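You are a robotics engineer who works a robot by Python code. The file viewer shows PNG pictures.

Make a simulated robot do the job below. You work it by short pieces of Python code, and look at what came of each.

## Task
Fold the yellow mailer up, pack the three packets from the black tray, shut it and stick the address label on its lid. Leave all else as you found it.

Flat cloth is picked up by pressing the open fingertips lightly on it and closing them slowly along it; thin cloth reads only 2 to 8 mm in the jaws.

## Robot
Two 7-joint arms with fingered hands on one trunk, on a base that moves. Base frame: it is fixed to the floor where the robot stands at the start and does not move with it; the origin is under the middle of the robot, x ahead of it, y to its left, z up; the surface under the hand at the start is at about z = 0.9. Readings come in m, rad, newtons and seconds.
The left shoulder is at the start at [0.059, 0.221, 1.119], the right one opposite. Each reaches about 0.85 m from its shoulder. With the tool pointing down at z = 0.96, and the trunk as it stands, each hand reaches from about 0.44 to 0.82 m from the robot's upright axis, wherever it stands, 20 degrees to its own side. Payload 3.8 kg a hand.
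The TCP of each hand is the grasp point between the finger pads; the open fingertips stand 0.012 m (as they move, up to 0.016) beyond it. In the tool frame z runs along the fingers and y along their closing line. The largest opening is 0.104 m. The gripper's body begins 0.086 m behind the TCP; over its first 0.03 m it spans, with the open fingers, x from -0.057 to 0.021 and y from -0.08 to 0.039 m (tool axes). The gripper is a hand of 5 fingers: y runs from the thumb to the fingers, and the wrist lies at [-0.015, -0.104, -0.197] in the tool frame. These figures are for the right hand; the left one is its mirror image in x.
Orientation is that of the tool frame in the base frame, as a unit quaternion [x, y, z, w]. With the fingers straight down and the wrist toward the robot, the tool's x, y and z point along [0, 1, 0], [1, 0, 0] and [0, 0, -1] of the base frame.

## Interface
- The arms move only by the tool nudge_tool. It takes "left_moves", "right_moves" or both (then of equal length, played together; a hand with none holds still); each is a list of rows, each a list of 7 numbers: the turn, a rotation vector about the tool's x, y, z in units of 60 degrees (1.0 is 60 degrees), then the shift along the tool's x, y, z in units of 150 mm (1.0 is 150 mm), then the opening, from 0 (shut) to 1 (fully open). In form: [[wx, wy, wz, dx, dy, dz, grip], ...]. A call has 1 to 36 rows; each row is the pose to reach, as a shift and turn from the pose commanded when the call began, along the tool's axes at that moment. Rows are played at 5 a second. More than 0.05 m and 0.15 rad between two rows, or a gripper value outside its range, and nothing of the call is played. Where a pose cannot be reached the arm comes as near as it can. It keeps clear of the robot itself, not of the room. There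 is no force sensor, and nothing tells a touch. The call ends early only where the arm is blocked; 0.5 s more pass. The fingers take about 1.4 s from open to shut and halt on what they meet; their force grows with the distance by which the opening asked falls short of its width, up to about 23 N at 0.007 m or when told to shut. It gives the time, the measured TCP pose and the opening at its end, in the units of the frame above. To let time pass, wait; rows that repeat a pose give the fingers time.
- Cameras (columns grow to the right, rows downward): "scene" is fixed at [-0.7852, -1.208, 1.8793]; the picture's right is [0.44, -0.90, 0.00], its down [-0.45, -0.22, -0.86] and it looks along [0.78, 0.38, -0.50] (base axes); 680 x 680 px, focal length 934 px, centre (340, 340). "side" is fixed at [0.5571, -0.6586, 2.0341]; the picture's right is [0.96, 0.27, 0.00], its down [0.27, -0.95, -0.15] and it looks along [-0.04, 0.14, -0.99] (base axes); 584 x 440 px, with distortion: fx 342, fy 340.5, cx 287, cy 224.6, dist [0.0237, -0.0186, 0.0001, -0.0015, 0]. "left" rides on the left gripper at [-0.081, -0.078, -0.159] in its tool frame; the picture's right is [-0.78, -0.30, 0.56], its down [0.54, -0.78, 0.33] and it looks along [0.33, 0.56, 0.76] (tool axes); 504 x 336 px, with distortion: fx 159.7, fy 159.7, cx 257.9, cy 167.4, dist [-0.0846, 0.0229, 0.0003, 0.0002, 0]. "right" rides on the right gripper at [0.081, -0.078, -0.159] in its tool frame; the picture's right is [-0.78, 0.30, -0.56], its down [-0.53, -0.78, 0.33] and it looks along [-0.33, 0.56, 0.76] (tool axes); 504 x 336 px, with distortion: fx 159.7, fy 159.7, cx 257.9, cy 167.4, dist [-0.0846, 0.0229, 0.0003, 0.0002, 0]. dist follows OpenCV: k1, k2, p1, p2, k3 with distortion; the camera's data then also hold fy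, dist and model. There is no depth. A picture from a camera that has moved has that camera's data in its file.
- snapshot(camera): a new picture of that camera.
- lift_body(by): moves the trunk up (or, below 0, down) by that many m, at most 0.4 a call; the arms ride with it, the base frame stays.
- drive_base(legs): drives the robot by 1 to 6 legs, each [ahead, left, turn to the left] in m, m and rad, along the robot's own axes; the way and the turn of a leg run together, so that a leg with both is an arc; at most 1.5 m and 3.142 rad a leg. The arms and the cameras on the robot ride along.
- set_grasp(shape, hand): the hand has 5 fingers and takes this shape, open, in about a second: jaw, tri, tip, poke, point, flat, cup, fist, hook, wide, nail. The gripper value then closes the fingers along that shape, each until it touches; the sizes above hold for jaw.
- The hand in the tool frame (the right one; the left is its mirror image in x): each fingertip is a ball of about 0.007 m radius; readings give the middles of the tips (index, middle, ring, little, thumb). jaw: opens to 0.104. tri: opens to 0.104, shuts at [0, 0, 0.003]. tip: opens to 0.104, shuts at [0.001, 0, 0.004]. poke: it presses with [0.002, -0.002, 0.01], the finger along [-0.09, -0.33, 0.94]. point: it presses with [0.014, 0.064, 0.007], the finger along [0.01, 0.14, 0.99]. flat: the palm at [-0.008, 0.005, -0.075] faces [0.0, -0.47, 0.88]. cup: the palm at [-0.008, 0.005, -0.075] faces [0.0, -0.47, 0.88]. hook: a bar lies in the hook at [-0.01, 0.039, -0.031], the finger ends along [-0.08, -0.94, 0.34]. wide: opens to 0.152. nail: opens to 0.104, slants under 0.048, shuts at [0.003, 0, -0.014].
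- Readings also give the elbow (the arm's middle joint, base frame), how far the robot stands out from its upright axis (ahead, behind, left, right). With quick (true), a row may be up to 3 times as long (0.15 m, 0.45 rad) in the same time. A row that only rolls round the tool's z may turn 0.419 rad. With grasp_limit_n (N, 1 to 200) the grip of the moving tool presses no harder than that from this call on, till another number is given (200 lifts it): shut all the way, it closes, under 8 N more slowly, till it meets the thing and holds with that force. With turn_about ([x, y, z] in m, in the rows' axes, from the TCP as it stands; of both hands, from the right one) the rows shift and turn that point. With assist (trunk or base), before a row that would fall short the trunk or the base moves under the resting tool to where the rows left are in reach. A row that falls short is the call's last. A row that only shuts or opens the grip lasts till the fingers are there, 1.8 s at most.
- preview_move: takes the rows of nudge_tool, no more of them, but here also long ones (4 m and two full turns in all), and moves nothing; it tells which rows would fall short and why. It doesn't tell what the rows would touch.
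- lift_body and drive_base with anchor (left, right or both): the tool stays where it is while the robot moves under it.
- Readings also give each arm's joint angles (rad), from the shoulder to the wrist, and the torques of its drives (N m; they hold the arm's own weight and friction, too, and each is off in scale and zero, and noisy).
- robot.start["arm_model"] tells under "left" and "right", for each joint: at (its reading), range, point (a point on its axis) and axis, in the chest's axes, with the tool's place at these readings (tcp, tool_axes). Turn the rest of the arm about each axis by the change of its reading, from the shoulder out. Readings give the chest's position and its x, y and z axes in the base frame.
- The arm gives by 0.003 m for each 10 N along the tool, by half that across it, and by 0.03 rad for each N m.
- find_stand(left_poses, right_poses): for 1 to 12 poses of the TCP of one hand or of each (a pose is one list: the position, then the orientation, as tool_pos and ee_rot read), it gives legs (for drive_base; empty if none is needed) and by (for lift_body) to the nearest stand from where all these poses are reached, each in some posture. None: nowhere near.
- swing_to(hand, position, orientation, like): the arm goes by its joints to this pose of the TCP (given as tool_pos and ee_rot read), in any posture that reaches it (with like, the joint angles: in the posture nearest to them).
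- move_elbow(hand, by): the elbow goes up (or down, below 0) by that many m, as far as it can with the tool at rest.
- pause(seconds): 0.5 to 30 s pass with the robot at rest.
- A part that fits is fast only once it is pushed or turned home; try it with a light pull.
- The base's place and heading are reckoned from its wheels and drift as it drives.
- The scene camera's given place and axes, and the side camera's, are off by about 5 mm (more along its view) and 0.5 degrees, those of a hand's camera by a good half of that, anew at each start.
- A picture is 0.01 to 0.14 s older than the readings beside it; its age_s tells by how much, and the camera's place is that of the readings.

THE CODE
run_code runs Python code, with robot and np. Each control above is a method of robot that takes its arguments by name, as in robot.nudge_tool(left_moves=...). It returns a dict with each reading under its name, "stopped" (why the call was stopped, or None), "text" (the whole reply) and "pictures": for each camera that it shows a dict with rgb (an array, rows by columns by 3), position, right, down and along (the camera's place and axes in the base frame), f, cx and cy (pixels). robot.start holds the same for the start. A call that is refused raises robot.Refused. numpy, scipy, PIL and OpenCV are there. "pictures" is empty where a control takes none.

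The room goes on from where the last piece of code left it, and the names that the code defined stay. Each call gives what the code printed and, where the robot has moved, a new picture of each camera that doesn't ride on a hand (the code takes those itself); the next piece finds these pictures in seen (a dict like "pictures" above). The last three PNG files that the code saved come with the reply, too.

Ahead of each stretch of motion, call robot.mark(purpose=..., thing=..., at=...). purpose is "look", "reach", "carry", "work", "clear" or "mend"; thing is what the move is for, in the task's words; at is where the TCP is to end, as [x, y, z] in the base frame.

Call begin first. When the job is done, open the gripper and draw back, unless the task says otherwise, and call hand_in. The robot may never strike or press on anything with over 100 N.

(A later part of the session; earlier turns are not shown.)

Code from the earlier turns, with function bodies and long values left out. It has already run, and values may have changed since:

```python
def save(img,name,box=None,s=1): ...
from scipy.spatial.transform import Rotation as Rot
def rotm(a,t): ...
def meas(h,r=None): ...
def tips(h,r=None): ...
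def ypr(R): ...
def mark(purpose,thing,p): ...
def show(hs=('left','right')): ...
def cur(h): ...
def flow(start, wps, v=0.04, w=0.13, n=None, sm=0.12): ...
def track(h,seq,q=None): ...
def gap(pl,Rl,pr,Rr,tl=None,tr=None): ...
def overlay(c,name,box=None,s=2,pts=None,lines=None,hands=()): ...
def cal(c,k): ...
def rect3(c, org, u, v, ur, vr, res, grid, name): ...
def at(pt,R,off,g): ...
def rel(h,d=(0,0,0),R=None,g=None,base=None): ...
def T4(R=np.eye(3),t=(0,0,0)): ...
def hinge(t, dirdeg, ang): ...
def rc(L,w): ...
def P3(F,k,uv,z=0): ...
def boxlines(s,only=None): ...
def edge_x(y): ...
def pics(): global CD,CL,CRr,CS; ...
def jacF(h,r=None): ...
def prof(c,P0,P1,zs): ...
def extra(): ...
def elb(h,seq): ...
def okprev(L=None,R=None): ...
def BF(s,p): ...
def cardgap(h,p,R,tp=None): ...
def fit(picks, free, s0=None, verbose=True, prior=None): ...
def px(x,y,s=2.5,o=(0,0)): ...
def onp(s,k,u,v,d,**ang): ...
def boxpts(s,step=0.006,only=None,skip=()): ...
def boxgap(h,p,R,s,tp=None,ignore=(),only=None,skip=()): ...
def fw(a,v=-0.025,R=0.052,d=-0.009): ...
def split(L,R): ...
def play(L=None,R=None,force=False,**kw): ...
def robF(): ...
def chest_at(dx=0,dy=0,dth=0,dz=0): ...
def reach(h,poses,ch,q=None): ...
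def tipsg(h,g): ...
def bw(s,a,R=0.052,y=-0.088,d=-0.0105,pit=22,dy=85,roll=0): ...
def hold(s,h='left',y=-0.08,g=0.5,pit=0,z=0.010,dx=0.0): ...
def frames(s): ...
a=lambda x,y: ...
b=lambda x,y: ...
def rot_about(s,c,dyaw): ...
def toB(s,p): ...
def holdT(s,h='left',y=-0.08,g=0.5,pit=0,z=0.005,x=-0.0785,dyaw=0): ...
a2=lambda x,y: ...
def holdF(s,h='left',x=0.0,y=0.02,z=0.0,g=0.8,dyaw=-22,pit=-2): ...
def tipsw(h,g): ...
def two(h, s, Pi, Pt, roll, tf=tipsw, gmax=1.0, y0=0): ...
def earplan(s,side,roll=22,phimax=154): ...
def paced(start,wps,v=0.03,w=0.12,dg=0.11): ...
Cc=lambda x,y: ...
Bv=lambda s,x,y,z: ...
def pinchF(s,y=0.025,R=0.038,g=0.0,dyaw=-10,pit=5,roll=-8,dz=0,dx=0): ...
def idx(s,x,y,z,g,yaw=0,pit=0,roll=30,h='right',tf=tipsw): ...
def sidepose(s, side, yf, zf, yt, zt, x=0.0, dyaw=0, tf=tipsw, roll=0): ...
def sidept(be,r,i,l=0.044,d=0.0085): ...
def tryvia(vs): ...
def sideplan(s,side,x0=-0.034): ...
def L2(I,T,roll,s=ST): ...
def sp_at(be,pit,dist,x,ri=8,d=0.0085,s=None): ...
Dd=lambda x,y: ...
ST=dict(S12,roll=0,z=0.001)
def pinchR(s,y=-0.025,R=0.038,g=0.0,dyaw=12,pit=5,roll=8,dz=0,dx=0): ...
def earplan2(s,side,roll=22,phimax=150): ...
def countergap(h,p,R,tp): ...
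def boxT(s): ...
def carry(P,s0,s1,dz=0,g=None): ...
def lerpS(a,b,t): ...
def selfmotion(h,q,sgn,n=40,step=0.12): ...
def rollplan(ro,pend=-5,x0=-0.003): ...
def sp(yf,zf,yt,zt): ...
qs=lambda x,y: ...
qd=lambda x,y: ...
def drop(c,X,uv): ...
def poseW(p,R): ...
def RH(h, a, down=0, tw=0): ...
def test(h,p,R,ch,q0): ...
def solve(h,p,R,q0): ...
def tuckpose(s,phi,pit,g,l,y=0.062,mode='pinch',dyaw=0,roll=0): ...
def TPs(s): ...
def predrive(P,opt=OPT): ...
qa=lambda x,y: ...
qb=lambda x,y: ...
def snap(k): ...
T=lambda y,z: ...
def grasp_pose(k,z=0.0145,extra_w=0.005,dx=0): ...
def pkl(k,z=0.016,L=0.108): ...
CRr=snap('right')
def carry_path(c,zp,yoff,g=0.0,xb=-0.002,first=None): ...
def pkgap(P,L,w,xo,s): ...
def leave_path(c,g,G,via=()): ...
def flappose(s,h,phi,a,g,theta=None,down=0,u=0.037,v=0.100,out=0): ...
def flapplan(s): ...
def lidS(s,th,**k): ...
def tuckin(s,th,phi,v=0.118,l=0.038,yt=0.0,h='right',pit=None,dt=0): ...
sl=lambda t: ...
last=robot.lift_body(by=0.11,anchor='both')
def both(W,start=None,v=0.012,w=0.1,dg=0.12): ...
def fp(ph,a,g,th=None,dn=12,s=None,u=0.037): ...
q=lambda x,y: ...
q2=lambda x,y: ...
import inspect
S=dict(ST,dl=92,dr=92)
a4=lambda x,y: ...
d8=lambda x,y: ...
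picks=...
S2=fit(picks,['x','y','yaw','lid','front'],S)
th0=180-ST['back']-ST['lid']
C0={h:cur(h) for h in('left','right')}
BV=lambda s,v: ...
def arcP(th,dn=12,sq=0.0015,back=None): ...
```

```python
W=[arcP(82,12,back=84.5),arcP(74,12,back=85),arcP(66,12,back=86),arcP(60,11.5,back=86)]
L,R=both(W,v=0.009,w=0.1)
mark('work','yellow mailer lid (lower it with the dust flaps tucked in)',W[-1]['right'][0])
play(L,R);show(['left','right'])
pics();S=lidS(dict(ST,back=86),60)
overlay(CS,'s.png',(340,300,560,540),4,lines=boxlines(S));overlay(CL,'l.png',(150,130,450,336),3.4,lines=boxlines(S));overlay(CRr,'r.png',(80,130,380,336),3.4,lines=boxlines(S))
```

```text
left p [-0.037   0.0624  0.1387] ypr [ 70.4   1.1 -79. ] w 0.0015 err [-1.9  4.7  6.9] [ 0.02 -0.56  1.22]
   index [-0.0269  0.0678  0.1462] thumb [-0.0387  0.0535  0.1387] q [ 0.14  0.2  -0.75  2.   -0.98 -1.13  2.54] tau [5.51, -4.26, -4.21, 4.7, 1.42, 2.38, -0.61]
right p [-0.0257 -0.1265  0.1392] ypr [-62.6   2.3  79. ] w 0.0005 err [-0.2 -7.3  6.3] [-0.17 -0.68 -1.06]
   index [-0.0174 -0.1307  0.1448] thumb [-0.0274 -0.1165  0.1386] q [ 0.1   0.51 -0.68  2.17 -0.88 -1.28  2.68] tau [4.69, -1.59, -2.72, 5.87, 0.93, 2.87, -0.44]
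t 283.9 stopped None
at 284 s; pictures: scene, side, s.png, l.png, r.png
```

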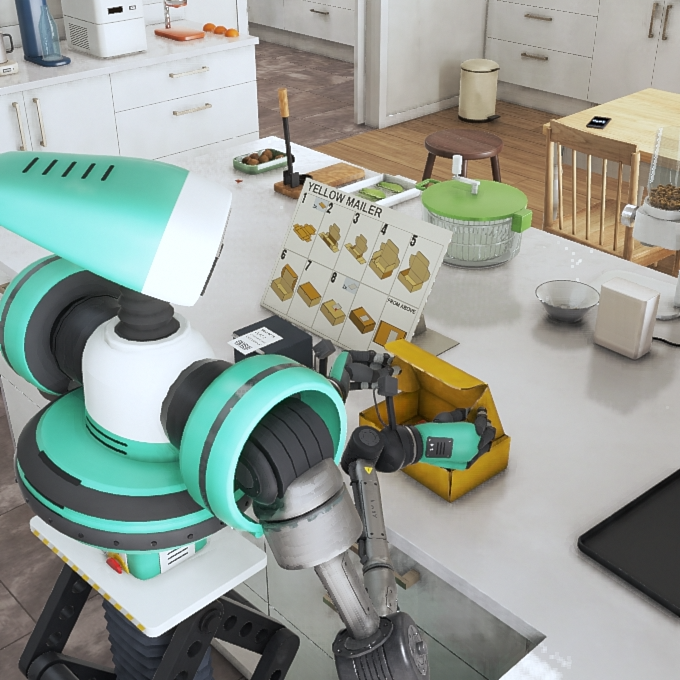

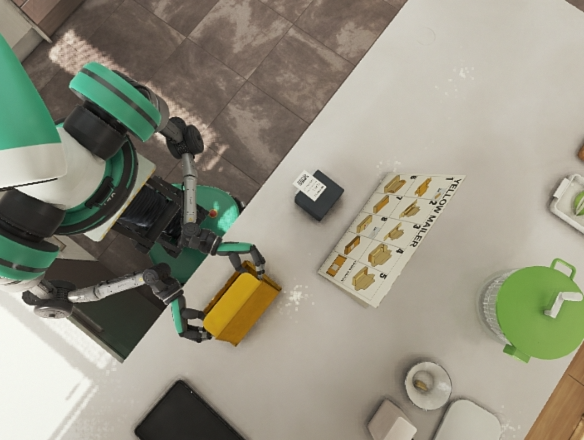

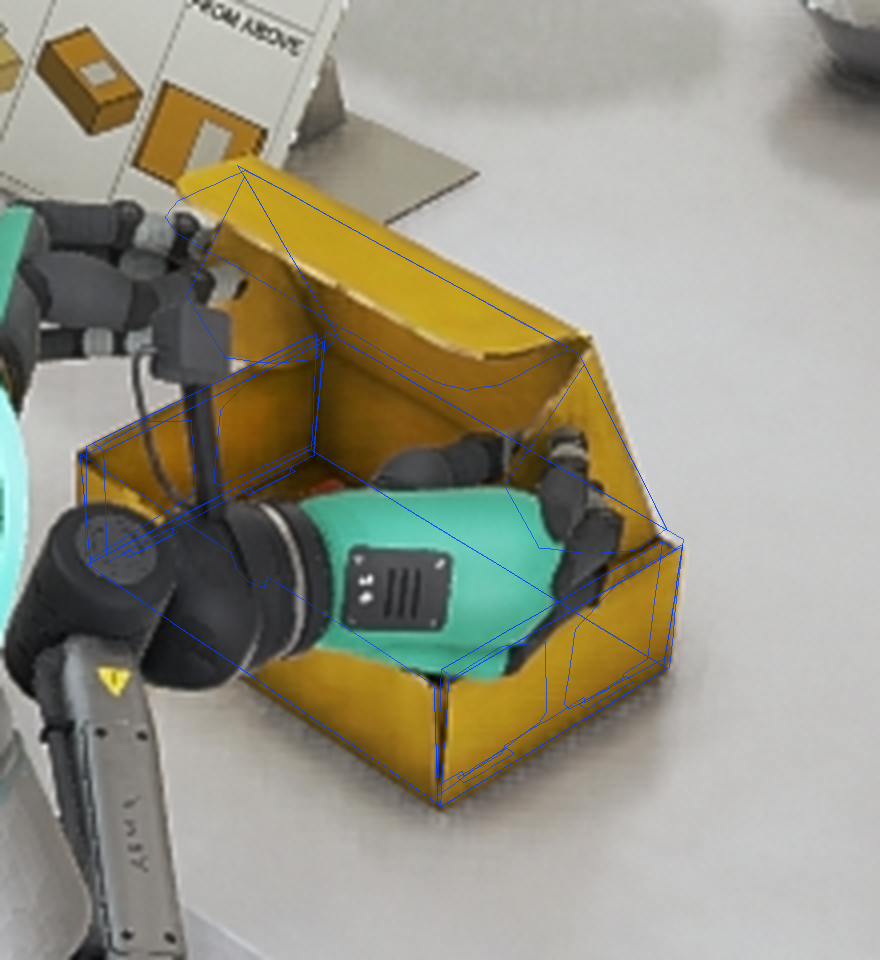

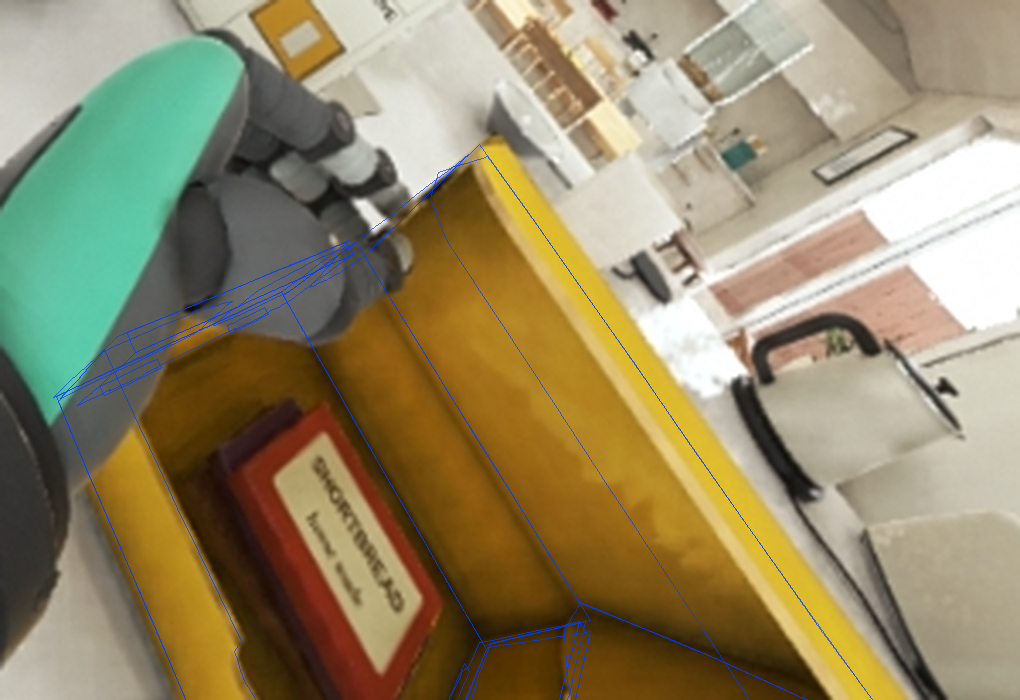

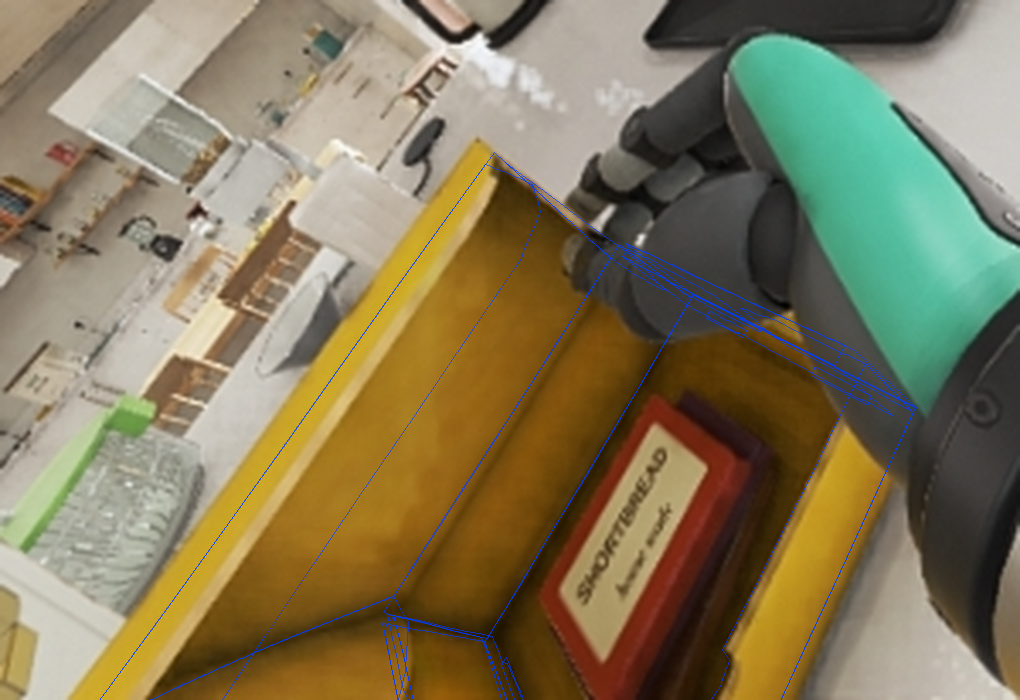

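```python
save(CS['rgb'],'s.png',(440,370,530,470),10);save(CL['rgb'],'l.png',(270,266,390,336),8);save(CRr['rgb'],'r.png',(140,266,260,336),8)
```

```text
at 284 s; pictures: s.png, l.png, r.png
```

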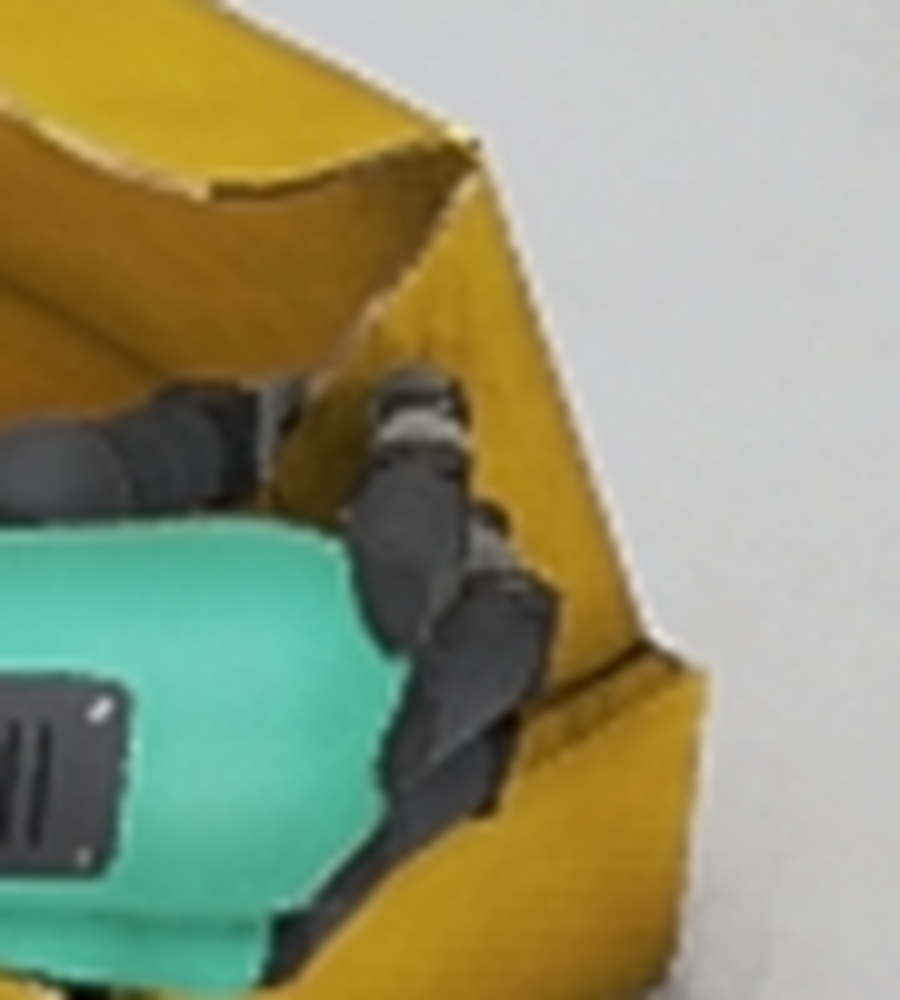

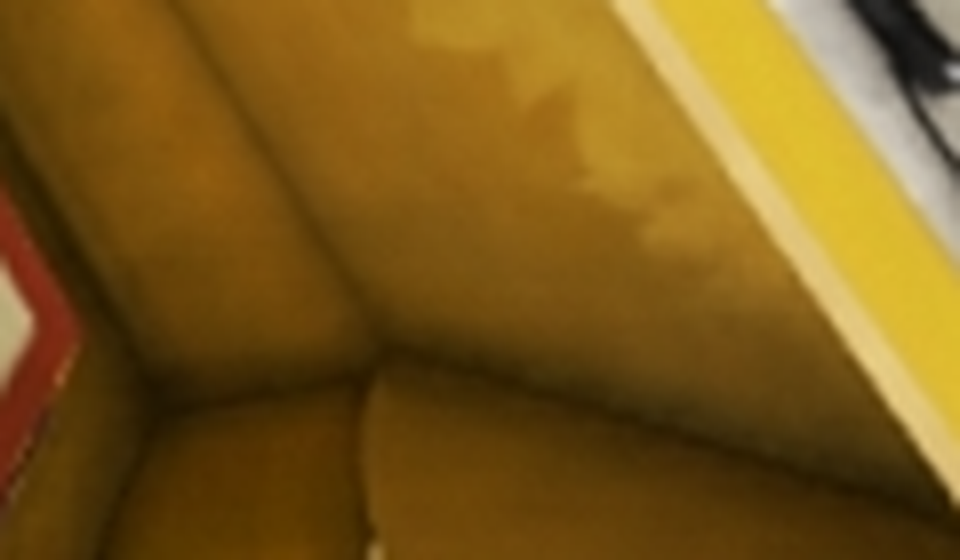

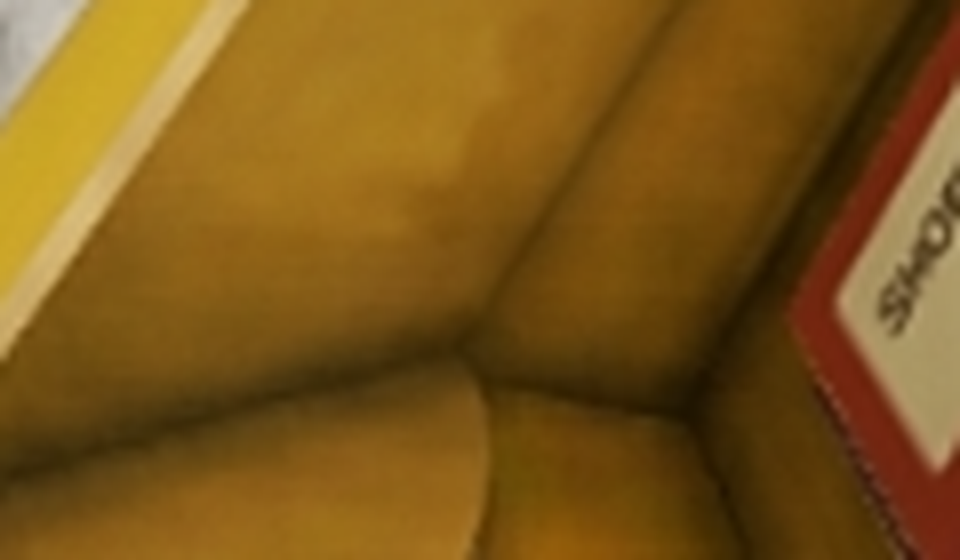

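```python
c34=lambda x,y,o:px(x,y,3.4,o)
picks=[(CS,'base',(-0.0695,-0.109,-0.001),a4(445,810)),(CS,'base',(0.0695,-0.109,0.064),px(705,675,10,(440,370))),(CS,'base',(-0.0695,-0.109,0.064),a4(445,686)),
(CS,'lid',(0.134,-0.097),px(475,150,10,(440,370))),(CS,'front',(0.0635,-0.1057),a4(78,452)),(CS,'tuck',(0.057,-0.074),px(205,190,10,(440,370))),(CS,'tuck',(0.054,0.083),a4(177,190)),
(CL,'lid',(0.134,0.097),c34(482,152,(150,130))),(CRr,'lid',(0.134,-0.097),c34(494,153,(80,130))),
(CL,'lid',(0,-0.097),px(385,345,8,(270,266))),(CRr,'lid',(0,0.097),px(465,340,8,(140,266))),(CL,'base',(0.067,-0.099,0.0014),px(152,410,8,(270,266))),(CRr,'base',(0.067,0.099,0.0014),px(697,412,8,(140,266)))]
S2=fit(picks,['x','y','yaw','lid','back','tuck'],S);print('theta',180-S2['back']-S2['lid'])
for h in('left','right'):
    print(h,np.array([toB(S2,x) for x in tips(h)]).round(4).tolist(),boxgap(h,*meas(h),S2,skip=('dl','dr')))
    F=frames(S2)['lid'];t=np.array(tips(h));m=(t[0]+t[4])/2;print((np.linalg.inv(F)@np.r_[m,1]).round(4))
overlay(CS,'s.png',(340,300,560,540),4,lines=boxlines(S2));overlay(CL,'l.png',(150,130,450,336),3.4,lines=boxlines(S2));overlay(CRr,'r.png',(80,130,380,336),3.4,lines=boxlines(S2))
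```

```text
{'x': -0.0258, 'y': -0.0323, 'yaw': 3.5807, 'lid': 32.5455, 'back': 85.7472, 'tuck': 47.8966} res [1.4 0.5 2.1 2.7 2.6 9.  1.6 2.1 2.6 2.3 1.6 1.4 0.6]
theta 61.707264989030435
left [[0.0052, 0.0999, 0.1462], [-0.0015, 0.0998, 0.1259], [-0.0066, 0.1082, 0.1124], [-0.0209, 0.1139, 0.0995], [-0.0075, 0.0864, 0.1387]] (0.0144, 16, 'lid')
[0.1036 0.0932 0.0287 1.    ]
right [[0.0022, -0.0988, 0.1448], [-0.002, -0.0999, 0.1267], [-0.0087, -0.1034, 0.1118], [-0.0232, -0.1063, 0.0992], [-0.0068, -0.0839, 0.1386]] (0.0175, 16, 'lid')
[ 0.1035 -0.0914  0.0301  1.    ]
at 284 s; pictures: s.png, l.png, r.png
```

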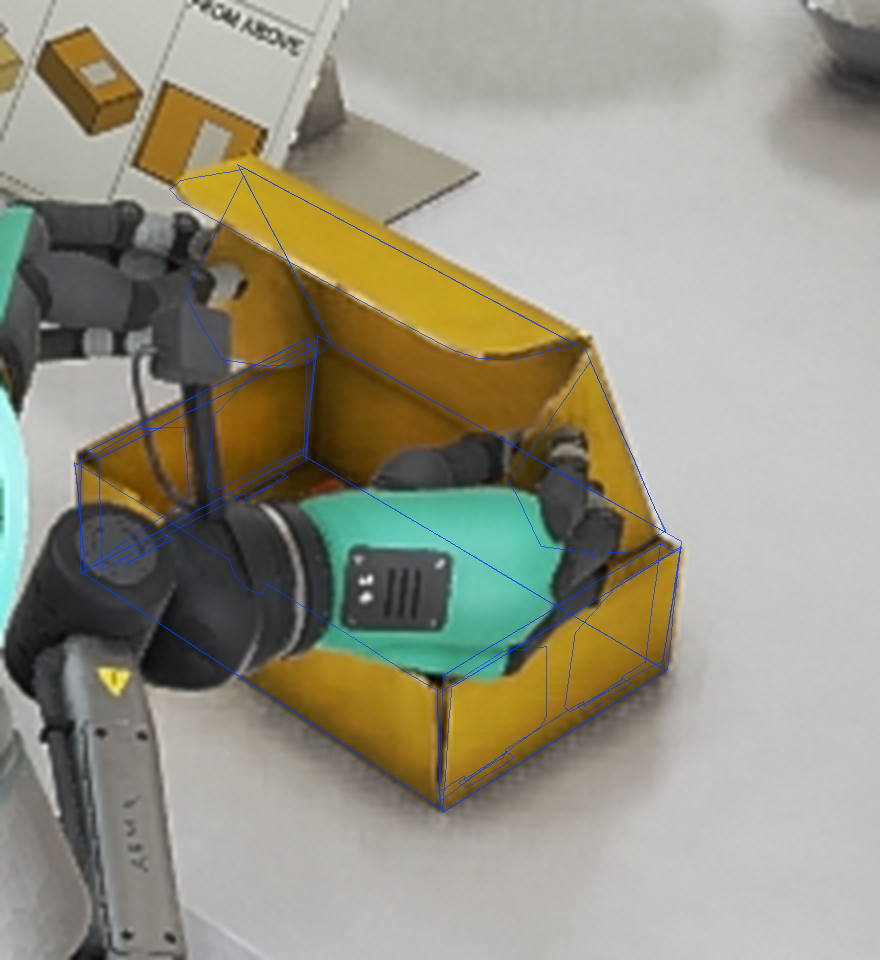

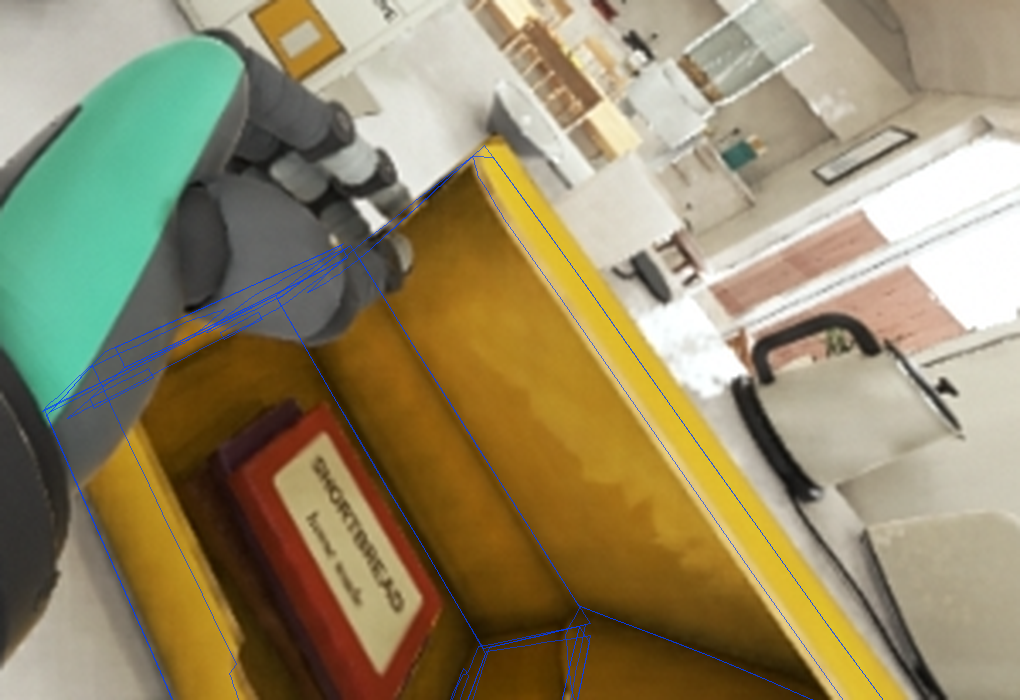

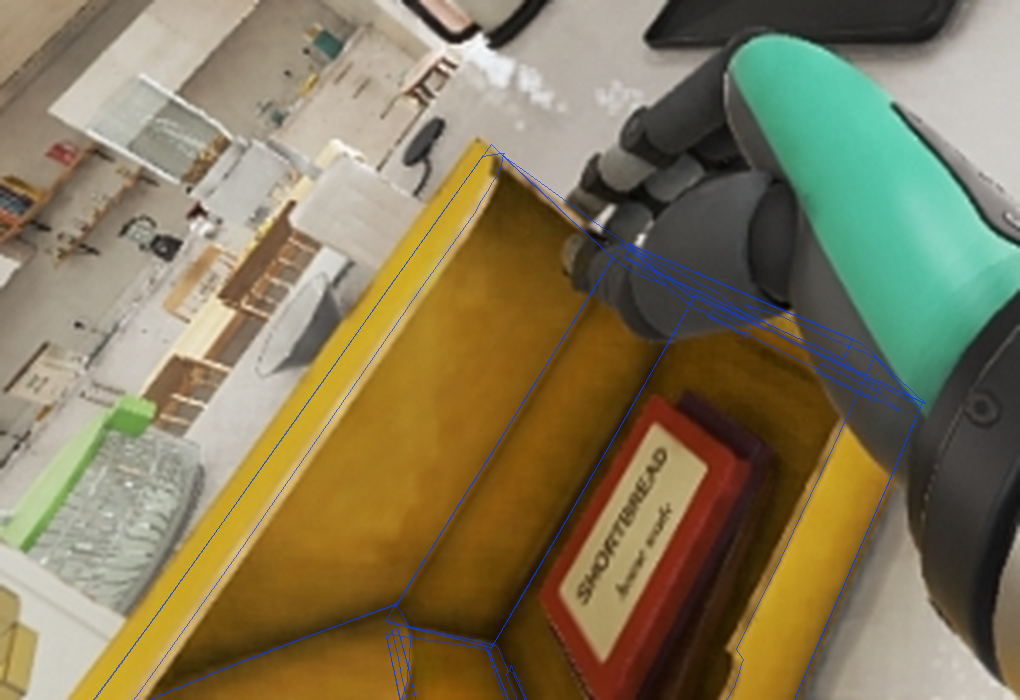

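```python
ST.update(back=86,tuck=47);ST.update(lid=180-62-86)
def arc2(dth,dn,rad=0.003):
    out={};M={}
    F0=frames(ST)['lid'];F1=frames(dict(ST,lid=ST['lid']+dth))['lid'];T=F1@np.linalg.inv(F0)
    for h,sg in(('left',-1),('right',1)):
        p,R,g=cur(h);m=p+R@np.array([0,0,0.0035])
        l=(np.linalg.inv(F0)@np.r_[m,1]);r=np.array([l[0],0,l[2]]);l[:3]+=rad*r/np.linalg.norm(r)
        m2=(F1@l)[:3];R2=RH(h,3.2+sg*23,dn);out[h]=(m2-R2@np.array([0,0,0.0035]),R2,0.0)
        pm=(T@np.r_[meas(h)[0],1])[:3];M[h]=(pm,R2)
    return out,M
for dth,dn in((7,10.5),(14,9),(16,8)):
    P,M=arc2(dth,dn);s=dict(ST,lid=ST['lid']+dth)
    print(62-dth,[toB(ST,M[h][0]).round(4) for h in P],[boxgap(h,*M[h],s,skip=('dl','dr')) for h in P],[boxgap(h,*M[h],s,only=('front',)) for h in P])
W=[arc2(7,10.5,0.002)[0],arc2(14,9,0.003)[0]]
L,R=both(W,v=0.007,w=0.1)
mark('work','yellow mailer lid (lower it with the dust flaps tucked in)',W[-1]['right'][0])
play(L,R);show(['left','right'])
pics();S=lidS(ST,48)
overlay(CS,'s.png',(340,300,560,540),4,lines=boxlines(S));overlay(CL,'l.png',(150,130,450,336),3.4,lines=boxlines(S));overlay(CRr,'r.png',(80,130,380,336),3.4,lines=boxlines(S))
```

```text
55 [array([-0.0191,  0.0933,  0.1279]), array([-0.0162, -0.0959,  0.1288])] [(0.0151, 34, 'rl'), (0.0149, 34, 'rr')] [(0.0394, 33, 'front'), (0.0399, 33, 'front')]
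48 [array([-0.0262,  0.0933,  0.1162]), array([-0.0234, -0.0959,  0.1175])] [(0.003, 34, 'rl'), (0.0031, 34, 'rr')] [(0.0289, 33, 'front'), (0.0292, 33, 'front')]
46 [array([-0.0279,  0.0933,  0.1128]), array([-0.0251, -0.0959,  0.1141])] [(-0.0006, 34, 'rl'), (-0.0007, 34, 'rr')] [(0.0266, 33, 'front'), (0.0268, 33, 'front')]
left p [-0.0527  0.061   0.1155] ypr [ 71.1   0.2 -81.8] w 0.001 err [-1.2  4.   3.6] [-0.24 -0.79  1.1 ]
   index [-0.0444  0.0671  0.1201] thumb [-0.0544  0.0521  0.1156] q [ 0.08  0.23 -0.78  1.98 -1.1  -1.09  2.68] tau [3.14, -4.07, -3.5, 4.77, 0.71, 2.05, -0.47]
right p [-0.0427 -0.1266  0.1171] ypr [-62.8   2.4  81.4] w 0.0001 err [-0.5 -6.6  3.7] [-0.15 -0.52 -1.32]
   index [-0.0344 -0.1301  0.1221] thumb [-0.0449 -0.1148  0.1159] q [ 0.03  0.52 -0.71  2.15 -1.   -1.25  2.8 ] tau [4.88, -1.21, -1.65, 6.29, 0.03, 2.86, -0.32]
t 285.3 stopped None
at 285 s; pictures: scene, side, s.png, l.png, r.png
```

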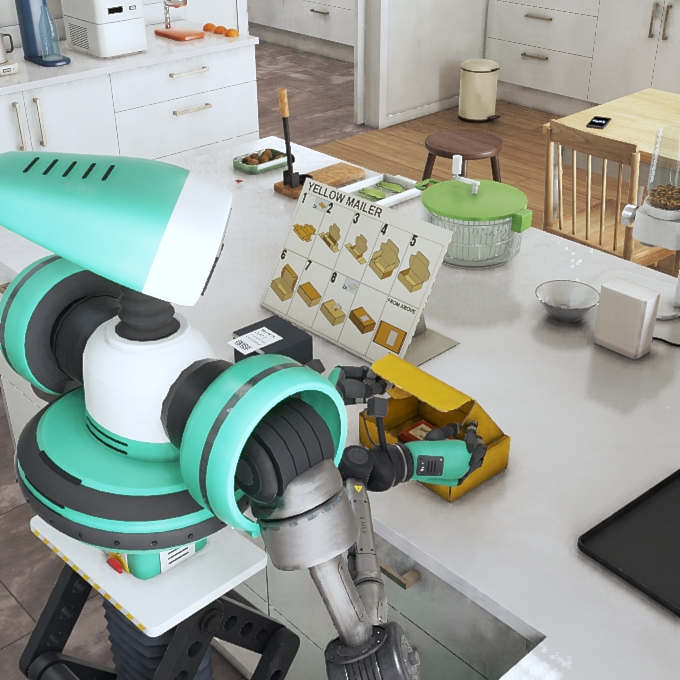

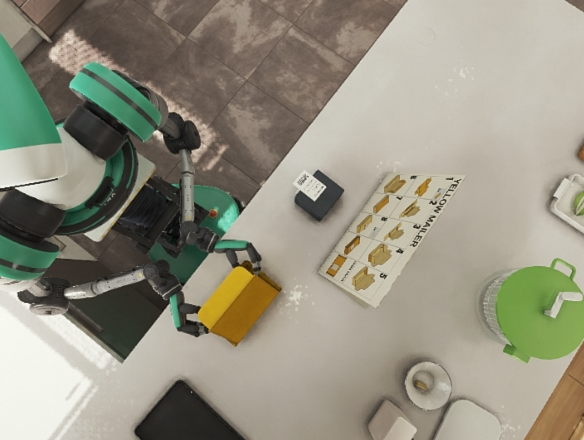

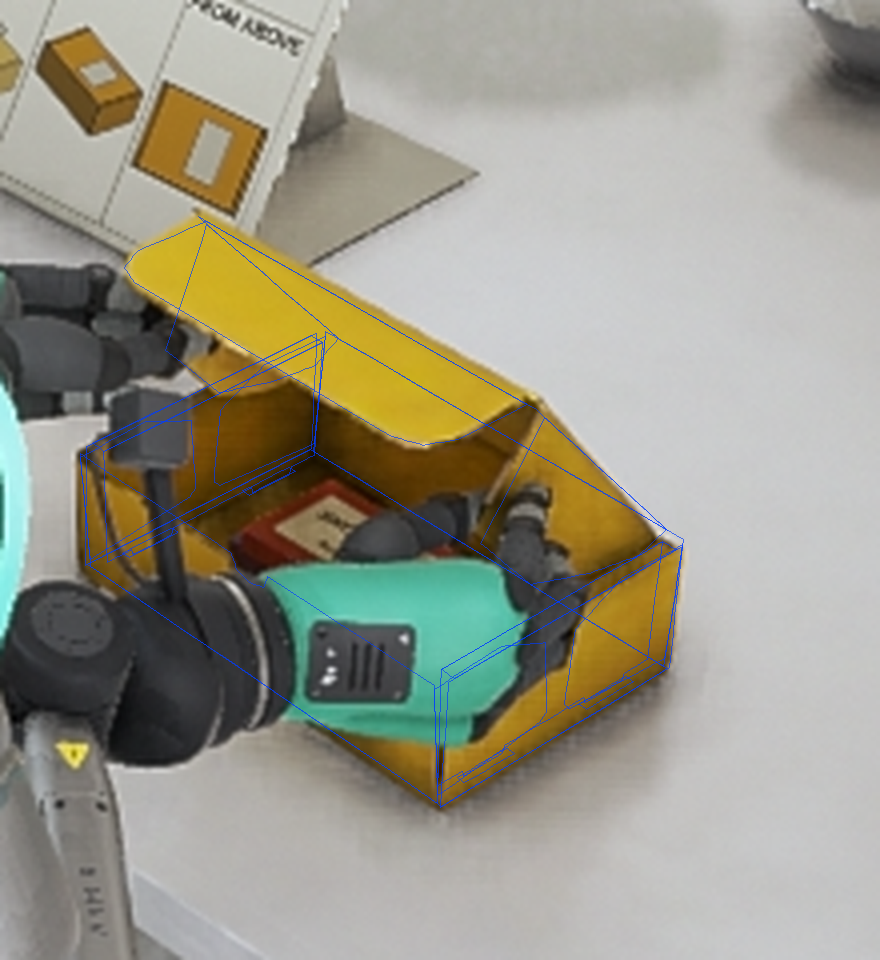

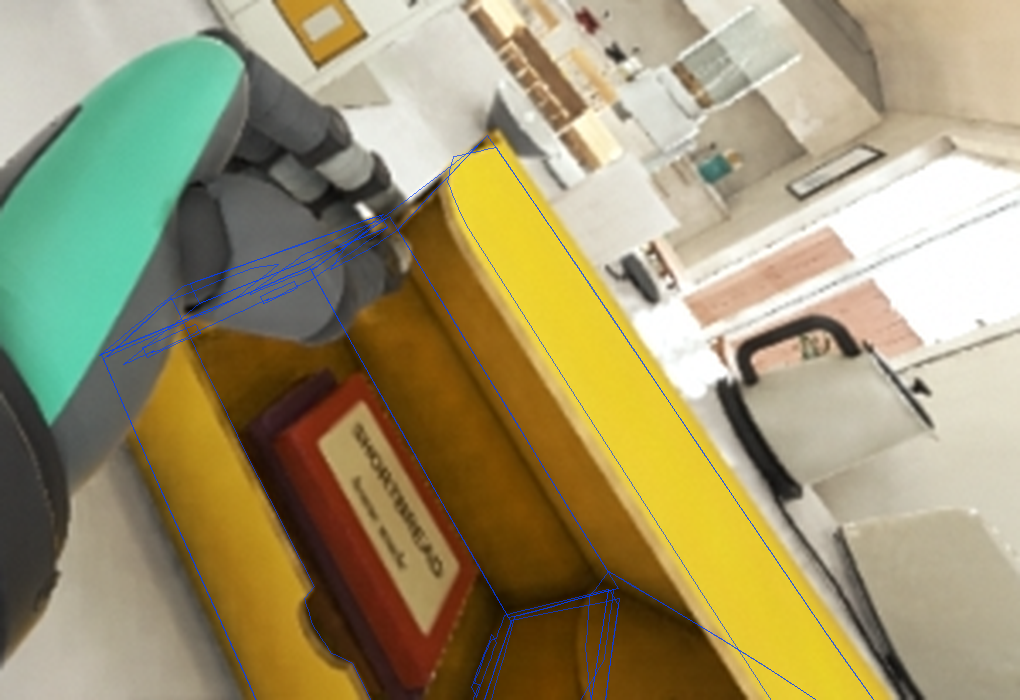

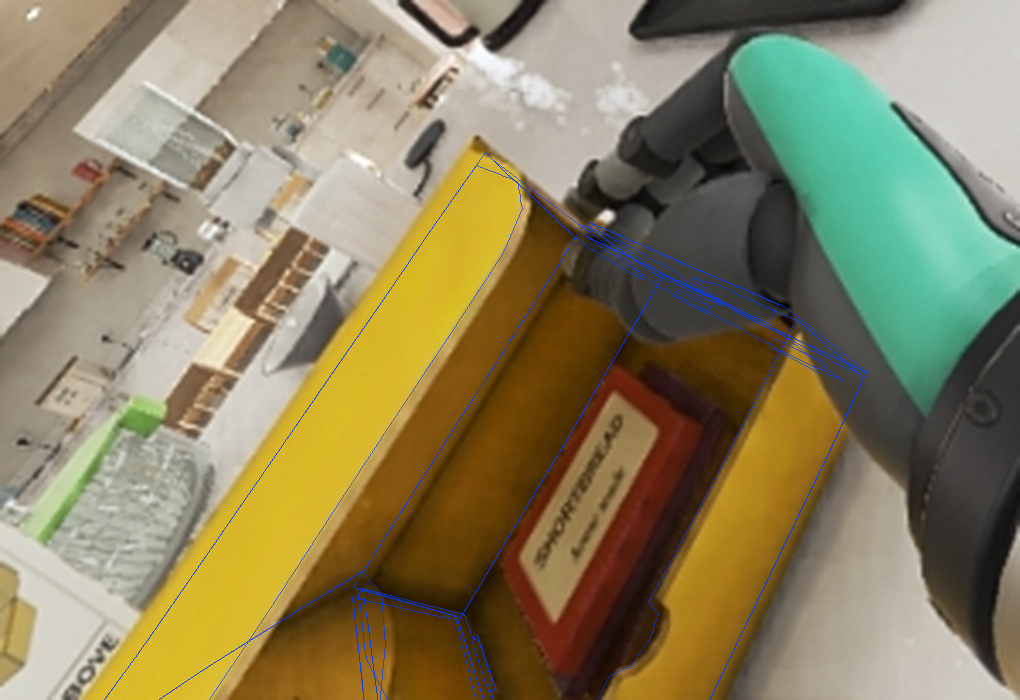

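```python
ST.update(lid=180-47.5-86)
for v in(0.10,0.108):
  for th,ph in((47,62),(47,72),(47,82),(40,75),(34,85),(29,97),(26,104),(22,104)):
    (p,R,g),s2=tuckin(ST,th,ph,v=v,l=0.038)
    print(v,th,ph,toB(ST,p).round(3),np.round(ypr(R),1),round(g,2),boxgap('right',p,R,s2,tipsw('right',g)),gap(*meas('left'),p,R,last['left_fingertips'],tipsw('right',g)))
```

```text
0.1 47 62 [-0.022  0.     0.156] [  1.7 -13.5   0. ] 0.37 (-0.0017, 22, 'lid') (0.0711, (37, 40))
0.1 47 72 [-0.022  0.     0.153] [ 1.7 -8.2  0. ] 0.35 (-0.0017, 22, 'lid') (0.0686, (37, 40))
0.1 47 82 [-0.021  0.     0.149] [ 1.6 -2.8 -0. ] 0.33 (-0.0017, 22, 'lid') (0.0668, (37, 40))
0.1 40 75 [-0.031  0.     0.139] [1.7 0.4 0. ] 0.35 (-0.0017, 22, 'lid') (0.0623, (36, 39))
0.1 34 85 [-0.037  0.     0.125] [ 1.6 11.8  0. ] 0.33 (-0.0016, 22, 'lid') (0.019, (3, 3))
0.1 29 97 [-0.039  0.     0.113] [ 1.5 23.3  0. ] 0.3 (-0.0015, 22, 'lid') (-0.0264, (3, 3))
0.1 26 104 [-0.04   0.     0.106] [ 1.4 30.2  0. ] 0.28 (-0.0015, 22, 'lid') (-0.0363, (3, 3))
0.1 22 104 [-0.042  0.     0.098] [ 1.3 34.2  0. ] 0.28 (-0.0014, 22, 'lid') (-0.0279, (4, 3))
0.108 47 62 [-0.025  0.     0.159] [ 1.6 -9.6  0. ] 0.32 (-0.0017, 22, 'lid') (0.0711, (37, 40))
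0.108 47 72 [-0.025  0.     0.156] [ 1.6 -3.6  0. ] 0.31 (-0.0016, 22, 'lid') (0.0686, (37, 40))
0.108 47 82 [-0.024  0.     0.152] [1.5 2.5 0. ] 0.3 (-0.0016, 22, 'lid') (0.0668, (37, 40))
0.108 40 75 [-0.035  0.     0.142] [1.6 5.3 0. ] 0.31 (-0.0016, 22, 'lid') (0.0534, (3, 3))
0.108 34 85 [-0.041  0.     0.127] [ 1.5 17.4  0. ] 0.29 (-0.0015, 22, 'lid') (0.0009, (3, 3))
0.108 29 97 [-0.043  0.     0.115] [ 1.3 29.9  0. ] 0.27 (-0.0014, 22, 'lid') (-0.0409, (3, 3))
0.108 26 104 [-0.044  0.     0.107] [ 1.2 37.3  0. ] 0.25 (-0.0013, 22, 'lid') (-0.026, (4, 3))
0.108 22 104 [-0.046  0.     0.099] [ 1.1 41.3  0. ] 0.25 (-0.0013, 22, 'lid') (-0.0182, (4, 3))
at 285 s; pictures: none, as the robot has not moved
```

```python
from scipy.spatial.transform import Slerp
def mixR(A,B,t):return Slerp([0,1],Rot.from_matrix([A,B]))(t).as_matrix()
print(ST)
(pE,RE,gE),sE=tuckin(ST,47,74,v=0.104,l=0.038);print(toB(ST,pE),ypr(RE),gE)
p0,R0r,_=cur('right')
A=(p0+BV(ST,[0,-0.006,0.003]),R0r,0.2)
wps=[(BF(ST,(-0.075,-0.118,0.121)),mixR(R0r,RE,0.06),0.2),(BF(ST,(-0.105,-0.14,0.15)),mixR(R0r,RE,0.3),0.25),(BF(ST,(-0.085,-0.11,0.205)),mixR(R0r,RE,0.65),0.33),(BF(ST,(-0.03,-0.02,0.21)),RE,gE+0.03),(pE+[0,0,0.026],RE,gE+0.03)]
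seq=flow(A,wps,v=0.035,w=0.13,sm=0.06);print(len(seq))
tk=track('right',seq)
for (p,R,g),(q,e,J) in zip(seq,tk):
    print(toB(ST,p).round(3),round(g,2),boxgap('right',p,R,ST,tipsw('right',g)),gap(*meas('left'),p,R,last['left_fingertips'],tipsw('right',g))[0],q.round(2),round(e,4),J[3].round(2))
print(okprev(None,[A]+seq+[(pE,RE,gE)]))
```

```text
{'x': np.float64(-0.02214456546943364), 'y': np.float64(-0.030362732750762653), 'yaw': np.float64(2.5026457941695055), 'z': 0.001, 'tilt': 0, 'front': np.float64(83.94487214920427), 'back': 86, 'lid': 46.5, 'tuck': 47, 'dl': 96, 'dr': 94, 'efl': 90, 'efr': 90, 'ebl': 90, 'ebr': 90, 'sl': 90, 'sr': 90, 'rl': 90, 'rr': 90, 'il': 90, 'ir': 90, 'roll': 0}
[-0.0231  0.0001  0.1534] [ 1.6122 -4.8559  0.    ] 0.32801605848717447
18
[-0.033 -0.099  0.117] 0.2 (0.0105, 40, 'dr') 0.0618 [-0.    0.57 -0.7   2.2  -0.96 -1.23  2.78] 0.0 [-0.46 -0.4   0.1 ]
[-0.056 -0.109  0.12 ] 0.2 (0.0183, 40, 'dr') 0.0815 [-0.07  0.66 -0.68  2.3  -0.94 -1.25  2.76] 0.0 [-0.47 -0.42  0.11]
[-0.077 -0.12   0.125] 0.21 (0.0394, 40, 'tuck') 0.1072 [-0.14  0.77 -0.65  2.41 -0.87 -1.25  2.7 ] 0.0 [-0.48 -0.45  0.13]
[-0.087 -0.127  0.133] 0.22 (0.0421, 40, 'tuck') 0.1309 [-0.17  0.88 -0.59  2.5  -0.73 -1.25  2.6 ] 0.0 [-0.48 -0.47  0.16]
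[-0.096 -0.134  0.142] 0.24 (0.0479, 40, 'tuck') 0.1506 [ 0.13  1.13 -0.85  2.51 -0.59 -1.34  2.7 ] 0.0172 [-0.42 -0.51  0.21]
[-0.102 -0.137  0.151] 0.25 (0.0526, 40, 'tuck') 0.1567 [ 0.72  1.27 -1.38  2.51 -0.42 -1.36  2.77] 0.0348 [-0.38 -0.52  0.27]
[-0.101 -0.134  0.161] 0.27 (0.0495, 16, 'tuck') 0.1584 [ 1.13  1.3  -1.64  2.51 -0.17 -1.3   2.67] 0.0444 [-0.36 -0.52  0.31]
[-0.097 -0.128  0.172] 0.28 (0.0421, 16, 'tuck') 0.1584 [ 1.4   1.31 -1.71  2.51  0.16 -1.24  2.46] 0.0441 [-0.35 -0.52  0.33]
[-0.093 -0.122  0.183] 0.3 (0.0378, 16, 'tuck') 0.1537 [ 1.57  1.31 -1.72  2.51  0.43 -1.24  2.26] 0.0363 [-0.35 -0.52  0.35]
[-0.089 -0.116  0.194] 0.31 (0.0375, 16, 'tuck') 0.1501 [ 1.69  1.29 -1.72  2.51  0.61 -1.26  2.11] 0.0239 [-0.34 -0.51  0.36]
[-0.083 -0.107  0.203] 0.33 (0.0372, 16, 'tuck') 0.1451 [ 1.74  1.26 -1.7   2.51  0.73 -1.3   1.99] 0.0069 [-0.34 -0.51  0.37]
[-0.074 -0.091  0.206] 0.34 (0.0314, 22, 'tuck') 0.1365 [ 1.78  1.17 -1.68  2.45  0.84 -1.33  1.88] 0.0 [-0.31 -0.49  0.38]
[-0.062 -0.073  0.207] 0.34 (0.0283, 22, 'tuck') 0.1276 [ 1.81  1.04 -1.67  2.33  0.95 -1.36  1.77] 0.0 [-0.29 -0.47  0.39]
[-0.051 -0.055  0.208] 0.35 (0.0289, 22, 'tuck') 0.121 [ 1.83  0.92 -1.67  2.21  1.05 -1.39  1.64] 0.0 [-0.26 -0.44  0.4 ]
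[-0.04  -0.037  0.209] 0.35 (0.0302, 22, 'tuck') 0.1172 [ 1.85  0.8  -1.67  2.07  1.14 -1.42  1.52] 0.0 [-0.24 -0.42  0.41]
[-0.031 -0.019  0.202] 0.36 (0.0273, 22, 'lid') 0.1063 [ 1.84  0.69 -1.68  1.96  1.18 -1.43  1.43] 0.0 [-0.23 -0.39  0.41]
[-0.025 -0.005  0.187] 0.36 (0.0134, 40, 'tuck') 0.0882 [ 1.82  0.63 -1.69  1.9   1.17 -1.41  1.42] 0.0 [-0.22 -0.37  0.41]
[-0.023  0.     0.179] 0.36 (0.0061, 40, 'tuck') 0.0801 [ 1.8   0.61 -1.7   1.88  1.16 -1.41  1.43] 0.0001 [-0.22 -0.37  0.4 ]
right hand would fall short: row 6, 7, 8, 9, 10, 11, 12, 13, 14, 15, 16, 17, 18 (row 6: joint 4 at its end (1 is at the shoulder); short by 0.013 m and 0.105 rad; another posture of the arm reaches the last pose; with assist the robot looks for a place from which the rows are in reach)
False
at 285 s; pictures: scene, side
```

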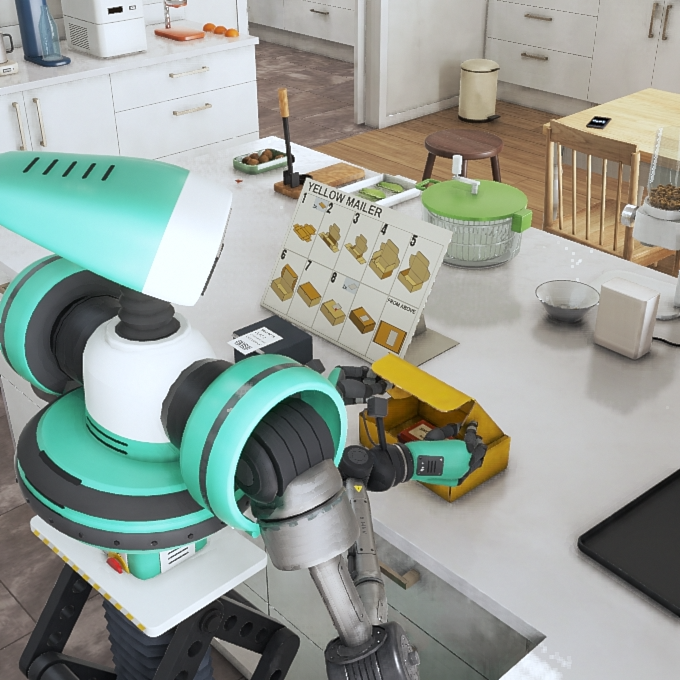

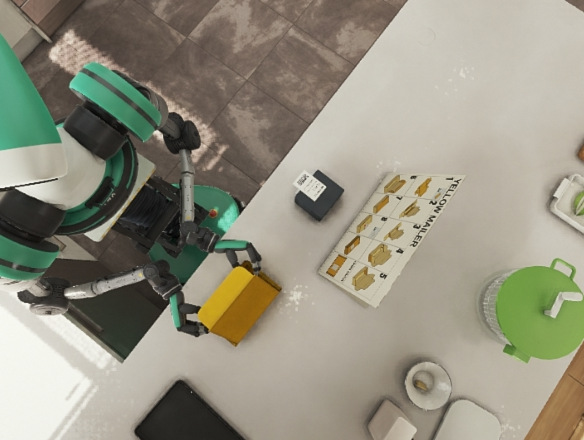

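```python
wps=[(BF(ST,(-0.058,-0.112,0.12)),mixR(R0r,RE,0.03),0.2),(BF(ST,(-0.06,-0.15,0.13)),mixR(R0r,RE,0.15),0.22),(BF(ST,(-0.035,-0.16,0.17)),mixR(R0r,RE,0.4),0.28),(BF(ST,(-0.02,-0.11,0.21)),mixR(R0r,RE,0.7),0.33),(BF(ST,(-0.02,-0.02,0.205)),RE,gE+0.03),(pE+[0,0,0.026],RE,gE+0.03)]
seq=flow(A,wps,v=0.033,w=0.13,sm=0.05);print(len(seq))
tk=track('right',seq)
for (p,R,g),(q,e,J) in zip(seq,tk):
    print(toB(ST,p).round(3),round(g,2),boxgap('right',p,R,ST,tipsw('right',g)),gap(*meas('left'),p,R,last['left_fingertips'],tipsw('right',g))[0],q.round(2),round(e,4),J[3].round(2))
print(okprev(None,[A]+seq+[(pE,RE,gE)]))
```

```text
17
[-0.034 -0.1    0.118] 0.2 (0.0097, 40, 'dr') 0.063 [-0.01  0.57 -0.7   2.2  -0.96 -1.24  2.79] 0.0 [-0.46 -0.4   0.1 ]
[-0.054 -0.115  0.121] 0.2 (0.0164, 40, 'dr') 0.0874 [-0.08  0.68 -0.66  2.3  -0.92 -1.24  2.76] 0.0 [-0.47 -0.43  0.12]
[-0.059 -0.136  0.126] 0.21 (0.0298, 40, 'dr') 0.1222 [-0.13  0.82 -0.58  2.39 -0.77 -1.21  2.69] 0.0001 [-0.47 -0.46  0.15]
[-0.057 -0.15   0.135] 0.23 (0.0409, 40, 'dr') 0.1513 [-0.13  0.96 -0.49  2.45 -0.58 -1.18  2.6 ] 0.0 [-0.46 -0.49  0.18]
[-0.05  -0.154  0.146] 0.24 (0.0397, 40, 'tuck') 0.1708 [-0.08  1.06 -0.44  2.48 -0.37 -1.17  2.47] 0.0 [-0.45 -0.5   0.2 ]
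[-0.043 -0.157  0.158] 0.26 (0.0381, 40, 'tuck') 0.1789 [ 0.    1.15 -0.39  2.49 -0.15 -1.15  2.34] 0.0 [-0.43 -0.52  0.23]
[-0.036 -0.157  0.169] 0.28 (0.0374, 40, 'tuck') 0.1854 [ 0.11  1.21 -0.38  2.48  0.07 -1.15  2.18] 0.0001 [-0.42 -0.52  0.25]
[-0.032 -0.148  0.179] 0.29 (0.0305, 40, 'tuck') 0.1837 [ 0.27  1.18 -0.43  2.46  0.26 -1.2   1.98] 0.0001 [-0.4  -0.51  0.24]
[-0.028 -0.136  0.189] 0.3 (0.0241, 40, 'tuck') 0.1803 [ 0.44  1.11 -0.49  2.42  0.4  -1.3   1.78] 0.0001 [-0.37 -0.5   0.24]
[-0.024 -0.124  0.199] 0.32 (0.0235, 40, 'tuck') 0.1784 [ 0.6   1.03 -0.55  2.37  0.52 -1.41  1.61] 0.0 [-0.35 -0.48  0.23]
[-0.021 -0.111  0.207] 0.33 (0.0275, 40, 'tuck') 0.1762 [ 0.74  0.94 -0.61  2.3   0.6  -1.52  1.46] 0.0 [-0.32 -0.46  0.23]
[-0.02  -0.092  0.209] 0.34 (0.0297, 40, 'tuck') 0.1639 [ 0.87  0.84 -0.68  2.22  0.64 -1.63  1.35] 0.0 [-0.29 -0.44  0.23]
[-0.02  -0.07   0.208] 0.34 (0.0298, 40, 'tuck') 0.147 [ 0.97  0.73 -0.76  2.14  0.67 -1.72  1.26] 0.0 [-0.27 -0.41  0.24]
[-0.02  -0.048  0.207] 0.35 (0.0303, 40, 'tuck') 0.1309 [ 1.06  0.63 -0.83  2.04  0.7  -1.79  1.18] 0.0 [-0.25 -0.38  0.24]
[-0.02  -0.026  0.204] 0.36 (0.0292, 40, 'tuck') 0.1146 [ 1.13  0.54 -0.89  1.94  0.71 -1.84  1.11] 0.0 [-0.23 -0.35  0.25]
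[-0.022 -0.007  0.189] 0.36 (0.0152, 40, 'tuck') 0.0915 [ 1.14  0.48 -0.94  1.89  0.69 -1.85  1.1 ] 0.0 [-0.23 -0.34  0.25]
[-0.023  0.     0.179] 0.36 (0.0061, 40, 'tuck') 0.0801 [ 1.13  0.46 -0.96  1.88  0.68 -1.83  1.11] 0.0002 [-0.23 -0.33  0.25]
True
at 285 s; pictures: scene, side
```

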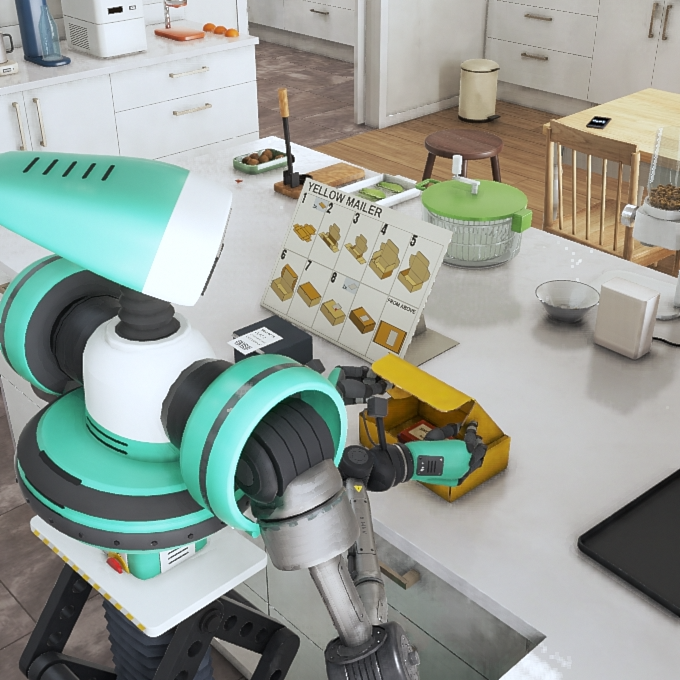

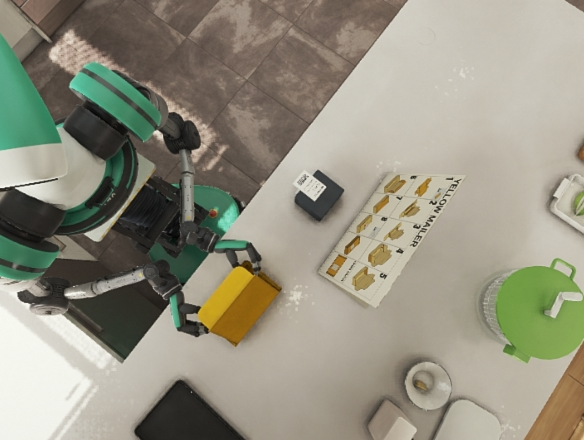

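```python
mark('clear','yellow mailer right dust flap',A[0])
play(None,[(A[0],A[1],0.0),A]);show(['left','right'])
pics();S=ST
overlay(CS,'s.png',(340,300,560,540),4,lines=boxlines(S));overlay(CL,'l.png',(150,130,450,336),3.4,lines=boxlines(S));overlay(CRr,'r.png',(80,130,380,336),3.4,lines=boxlines(S))
```

```text
left p [-0.0518  0.0577  0.114 ] ypr [ 73.3  -2.5 -81.4] w 0.0026 err [-0.2  0.7  2.1] [-0.48 -0.21  0.59]
   index [-0.0446  0.0624  0.1217] thumb [-0.0523  0.0494  0.1146] q [ 0.08  0.23 -0.78  1.98 -1.08 -1.08  2.67] tau [4.36, -2.11, -0.95, 5.68, -0.16, 1.14, -0.28]
right p [-0.0421 -0.1261  0.1176] ypr [-62.8   1.2  80.8] w 0.0314 err [-0.2 -0.1  1.2] [-0.29  0.13 -0.27]
   index [-0.0276 -0.146   0.1227] thumb [-0.0488 -0.1042  0.1167] q [ 0.02  0.54 -0.7   2.16 -0.97 -1.24  2.79] tau [7.01, 1.37, 2.9, 6.33, -1.11, 0.81, 0.0]
t 287.2 stopped None
at 287 s; pictures: scene, side, s.png, l.png, r.png
```

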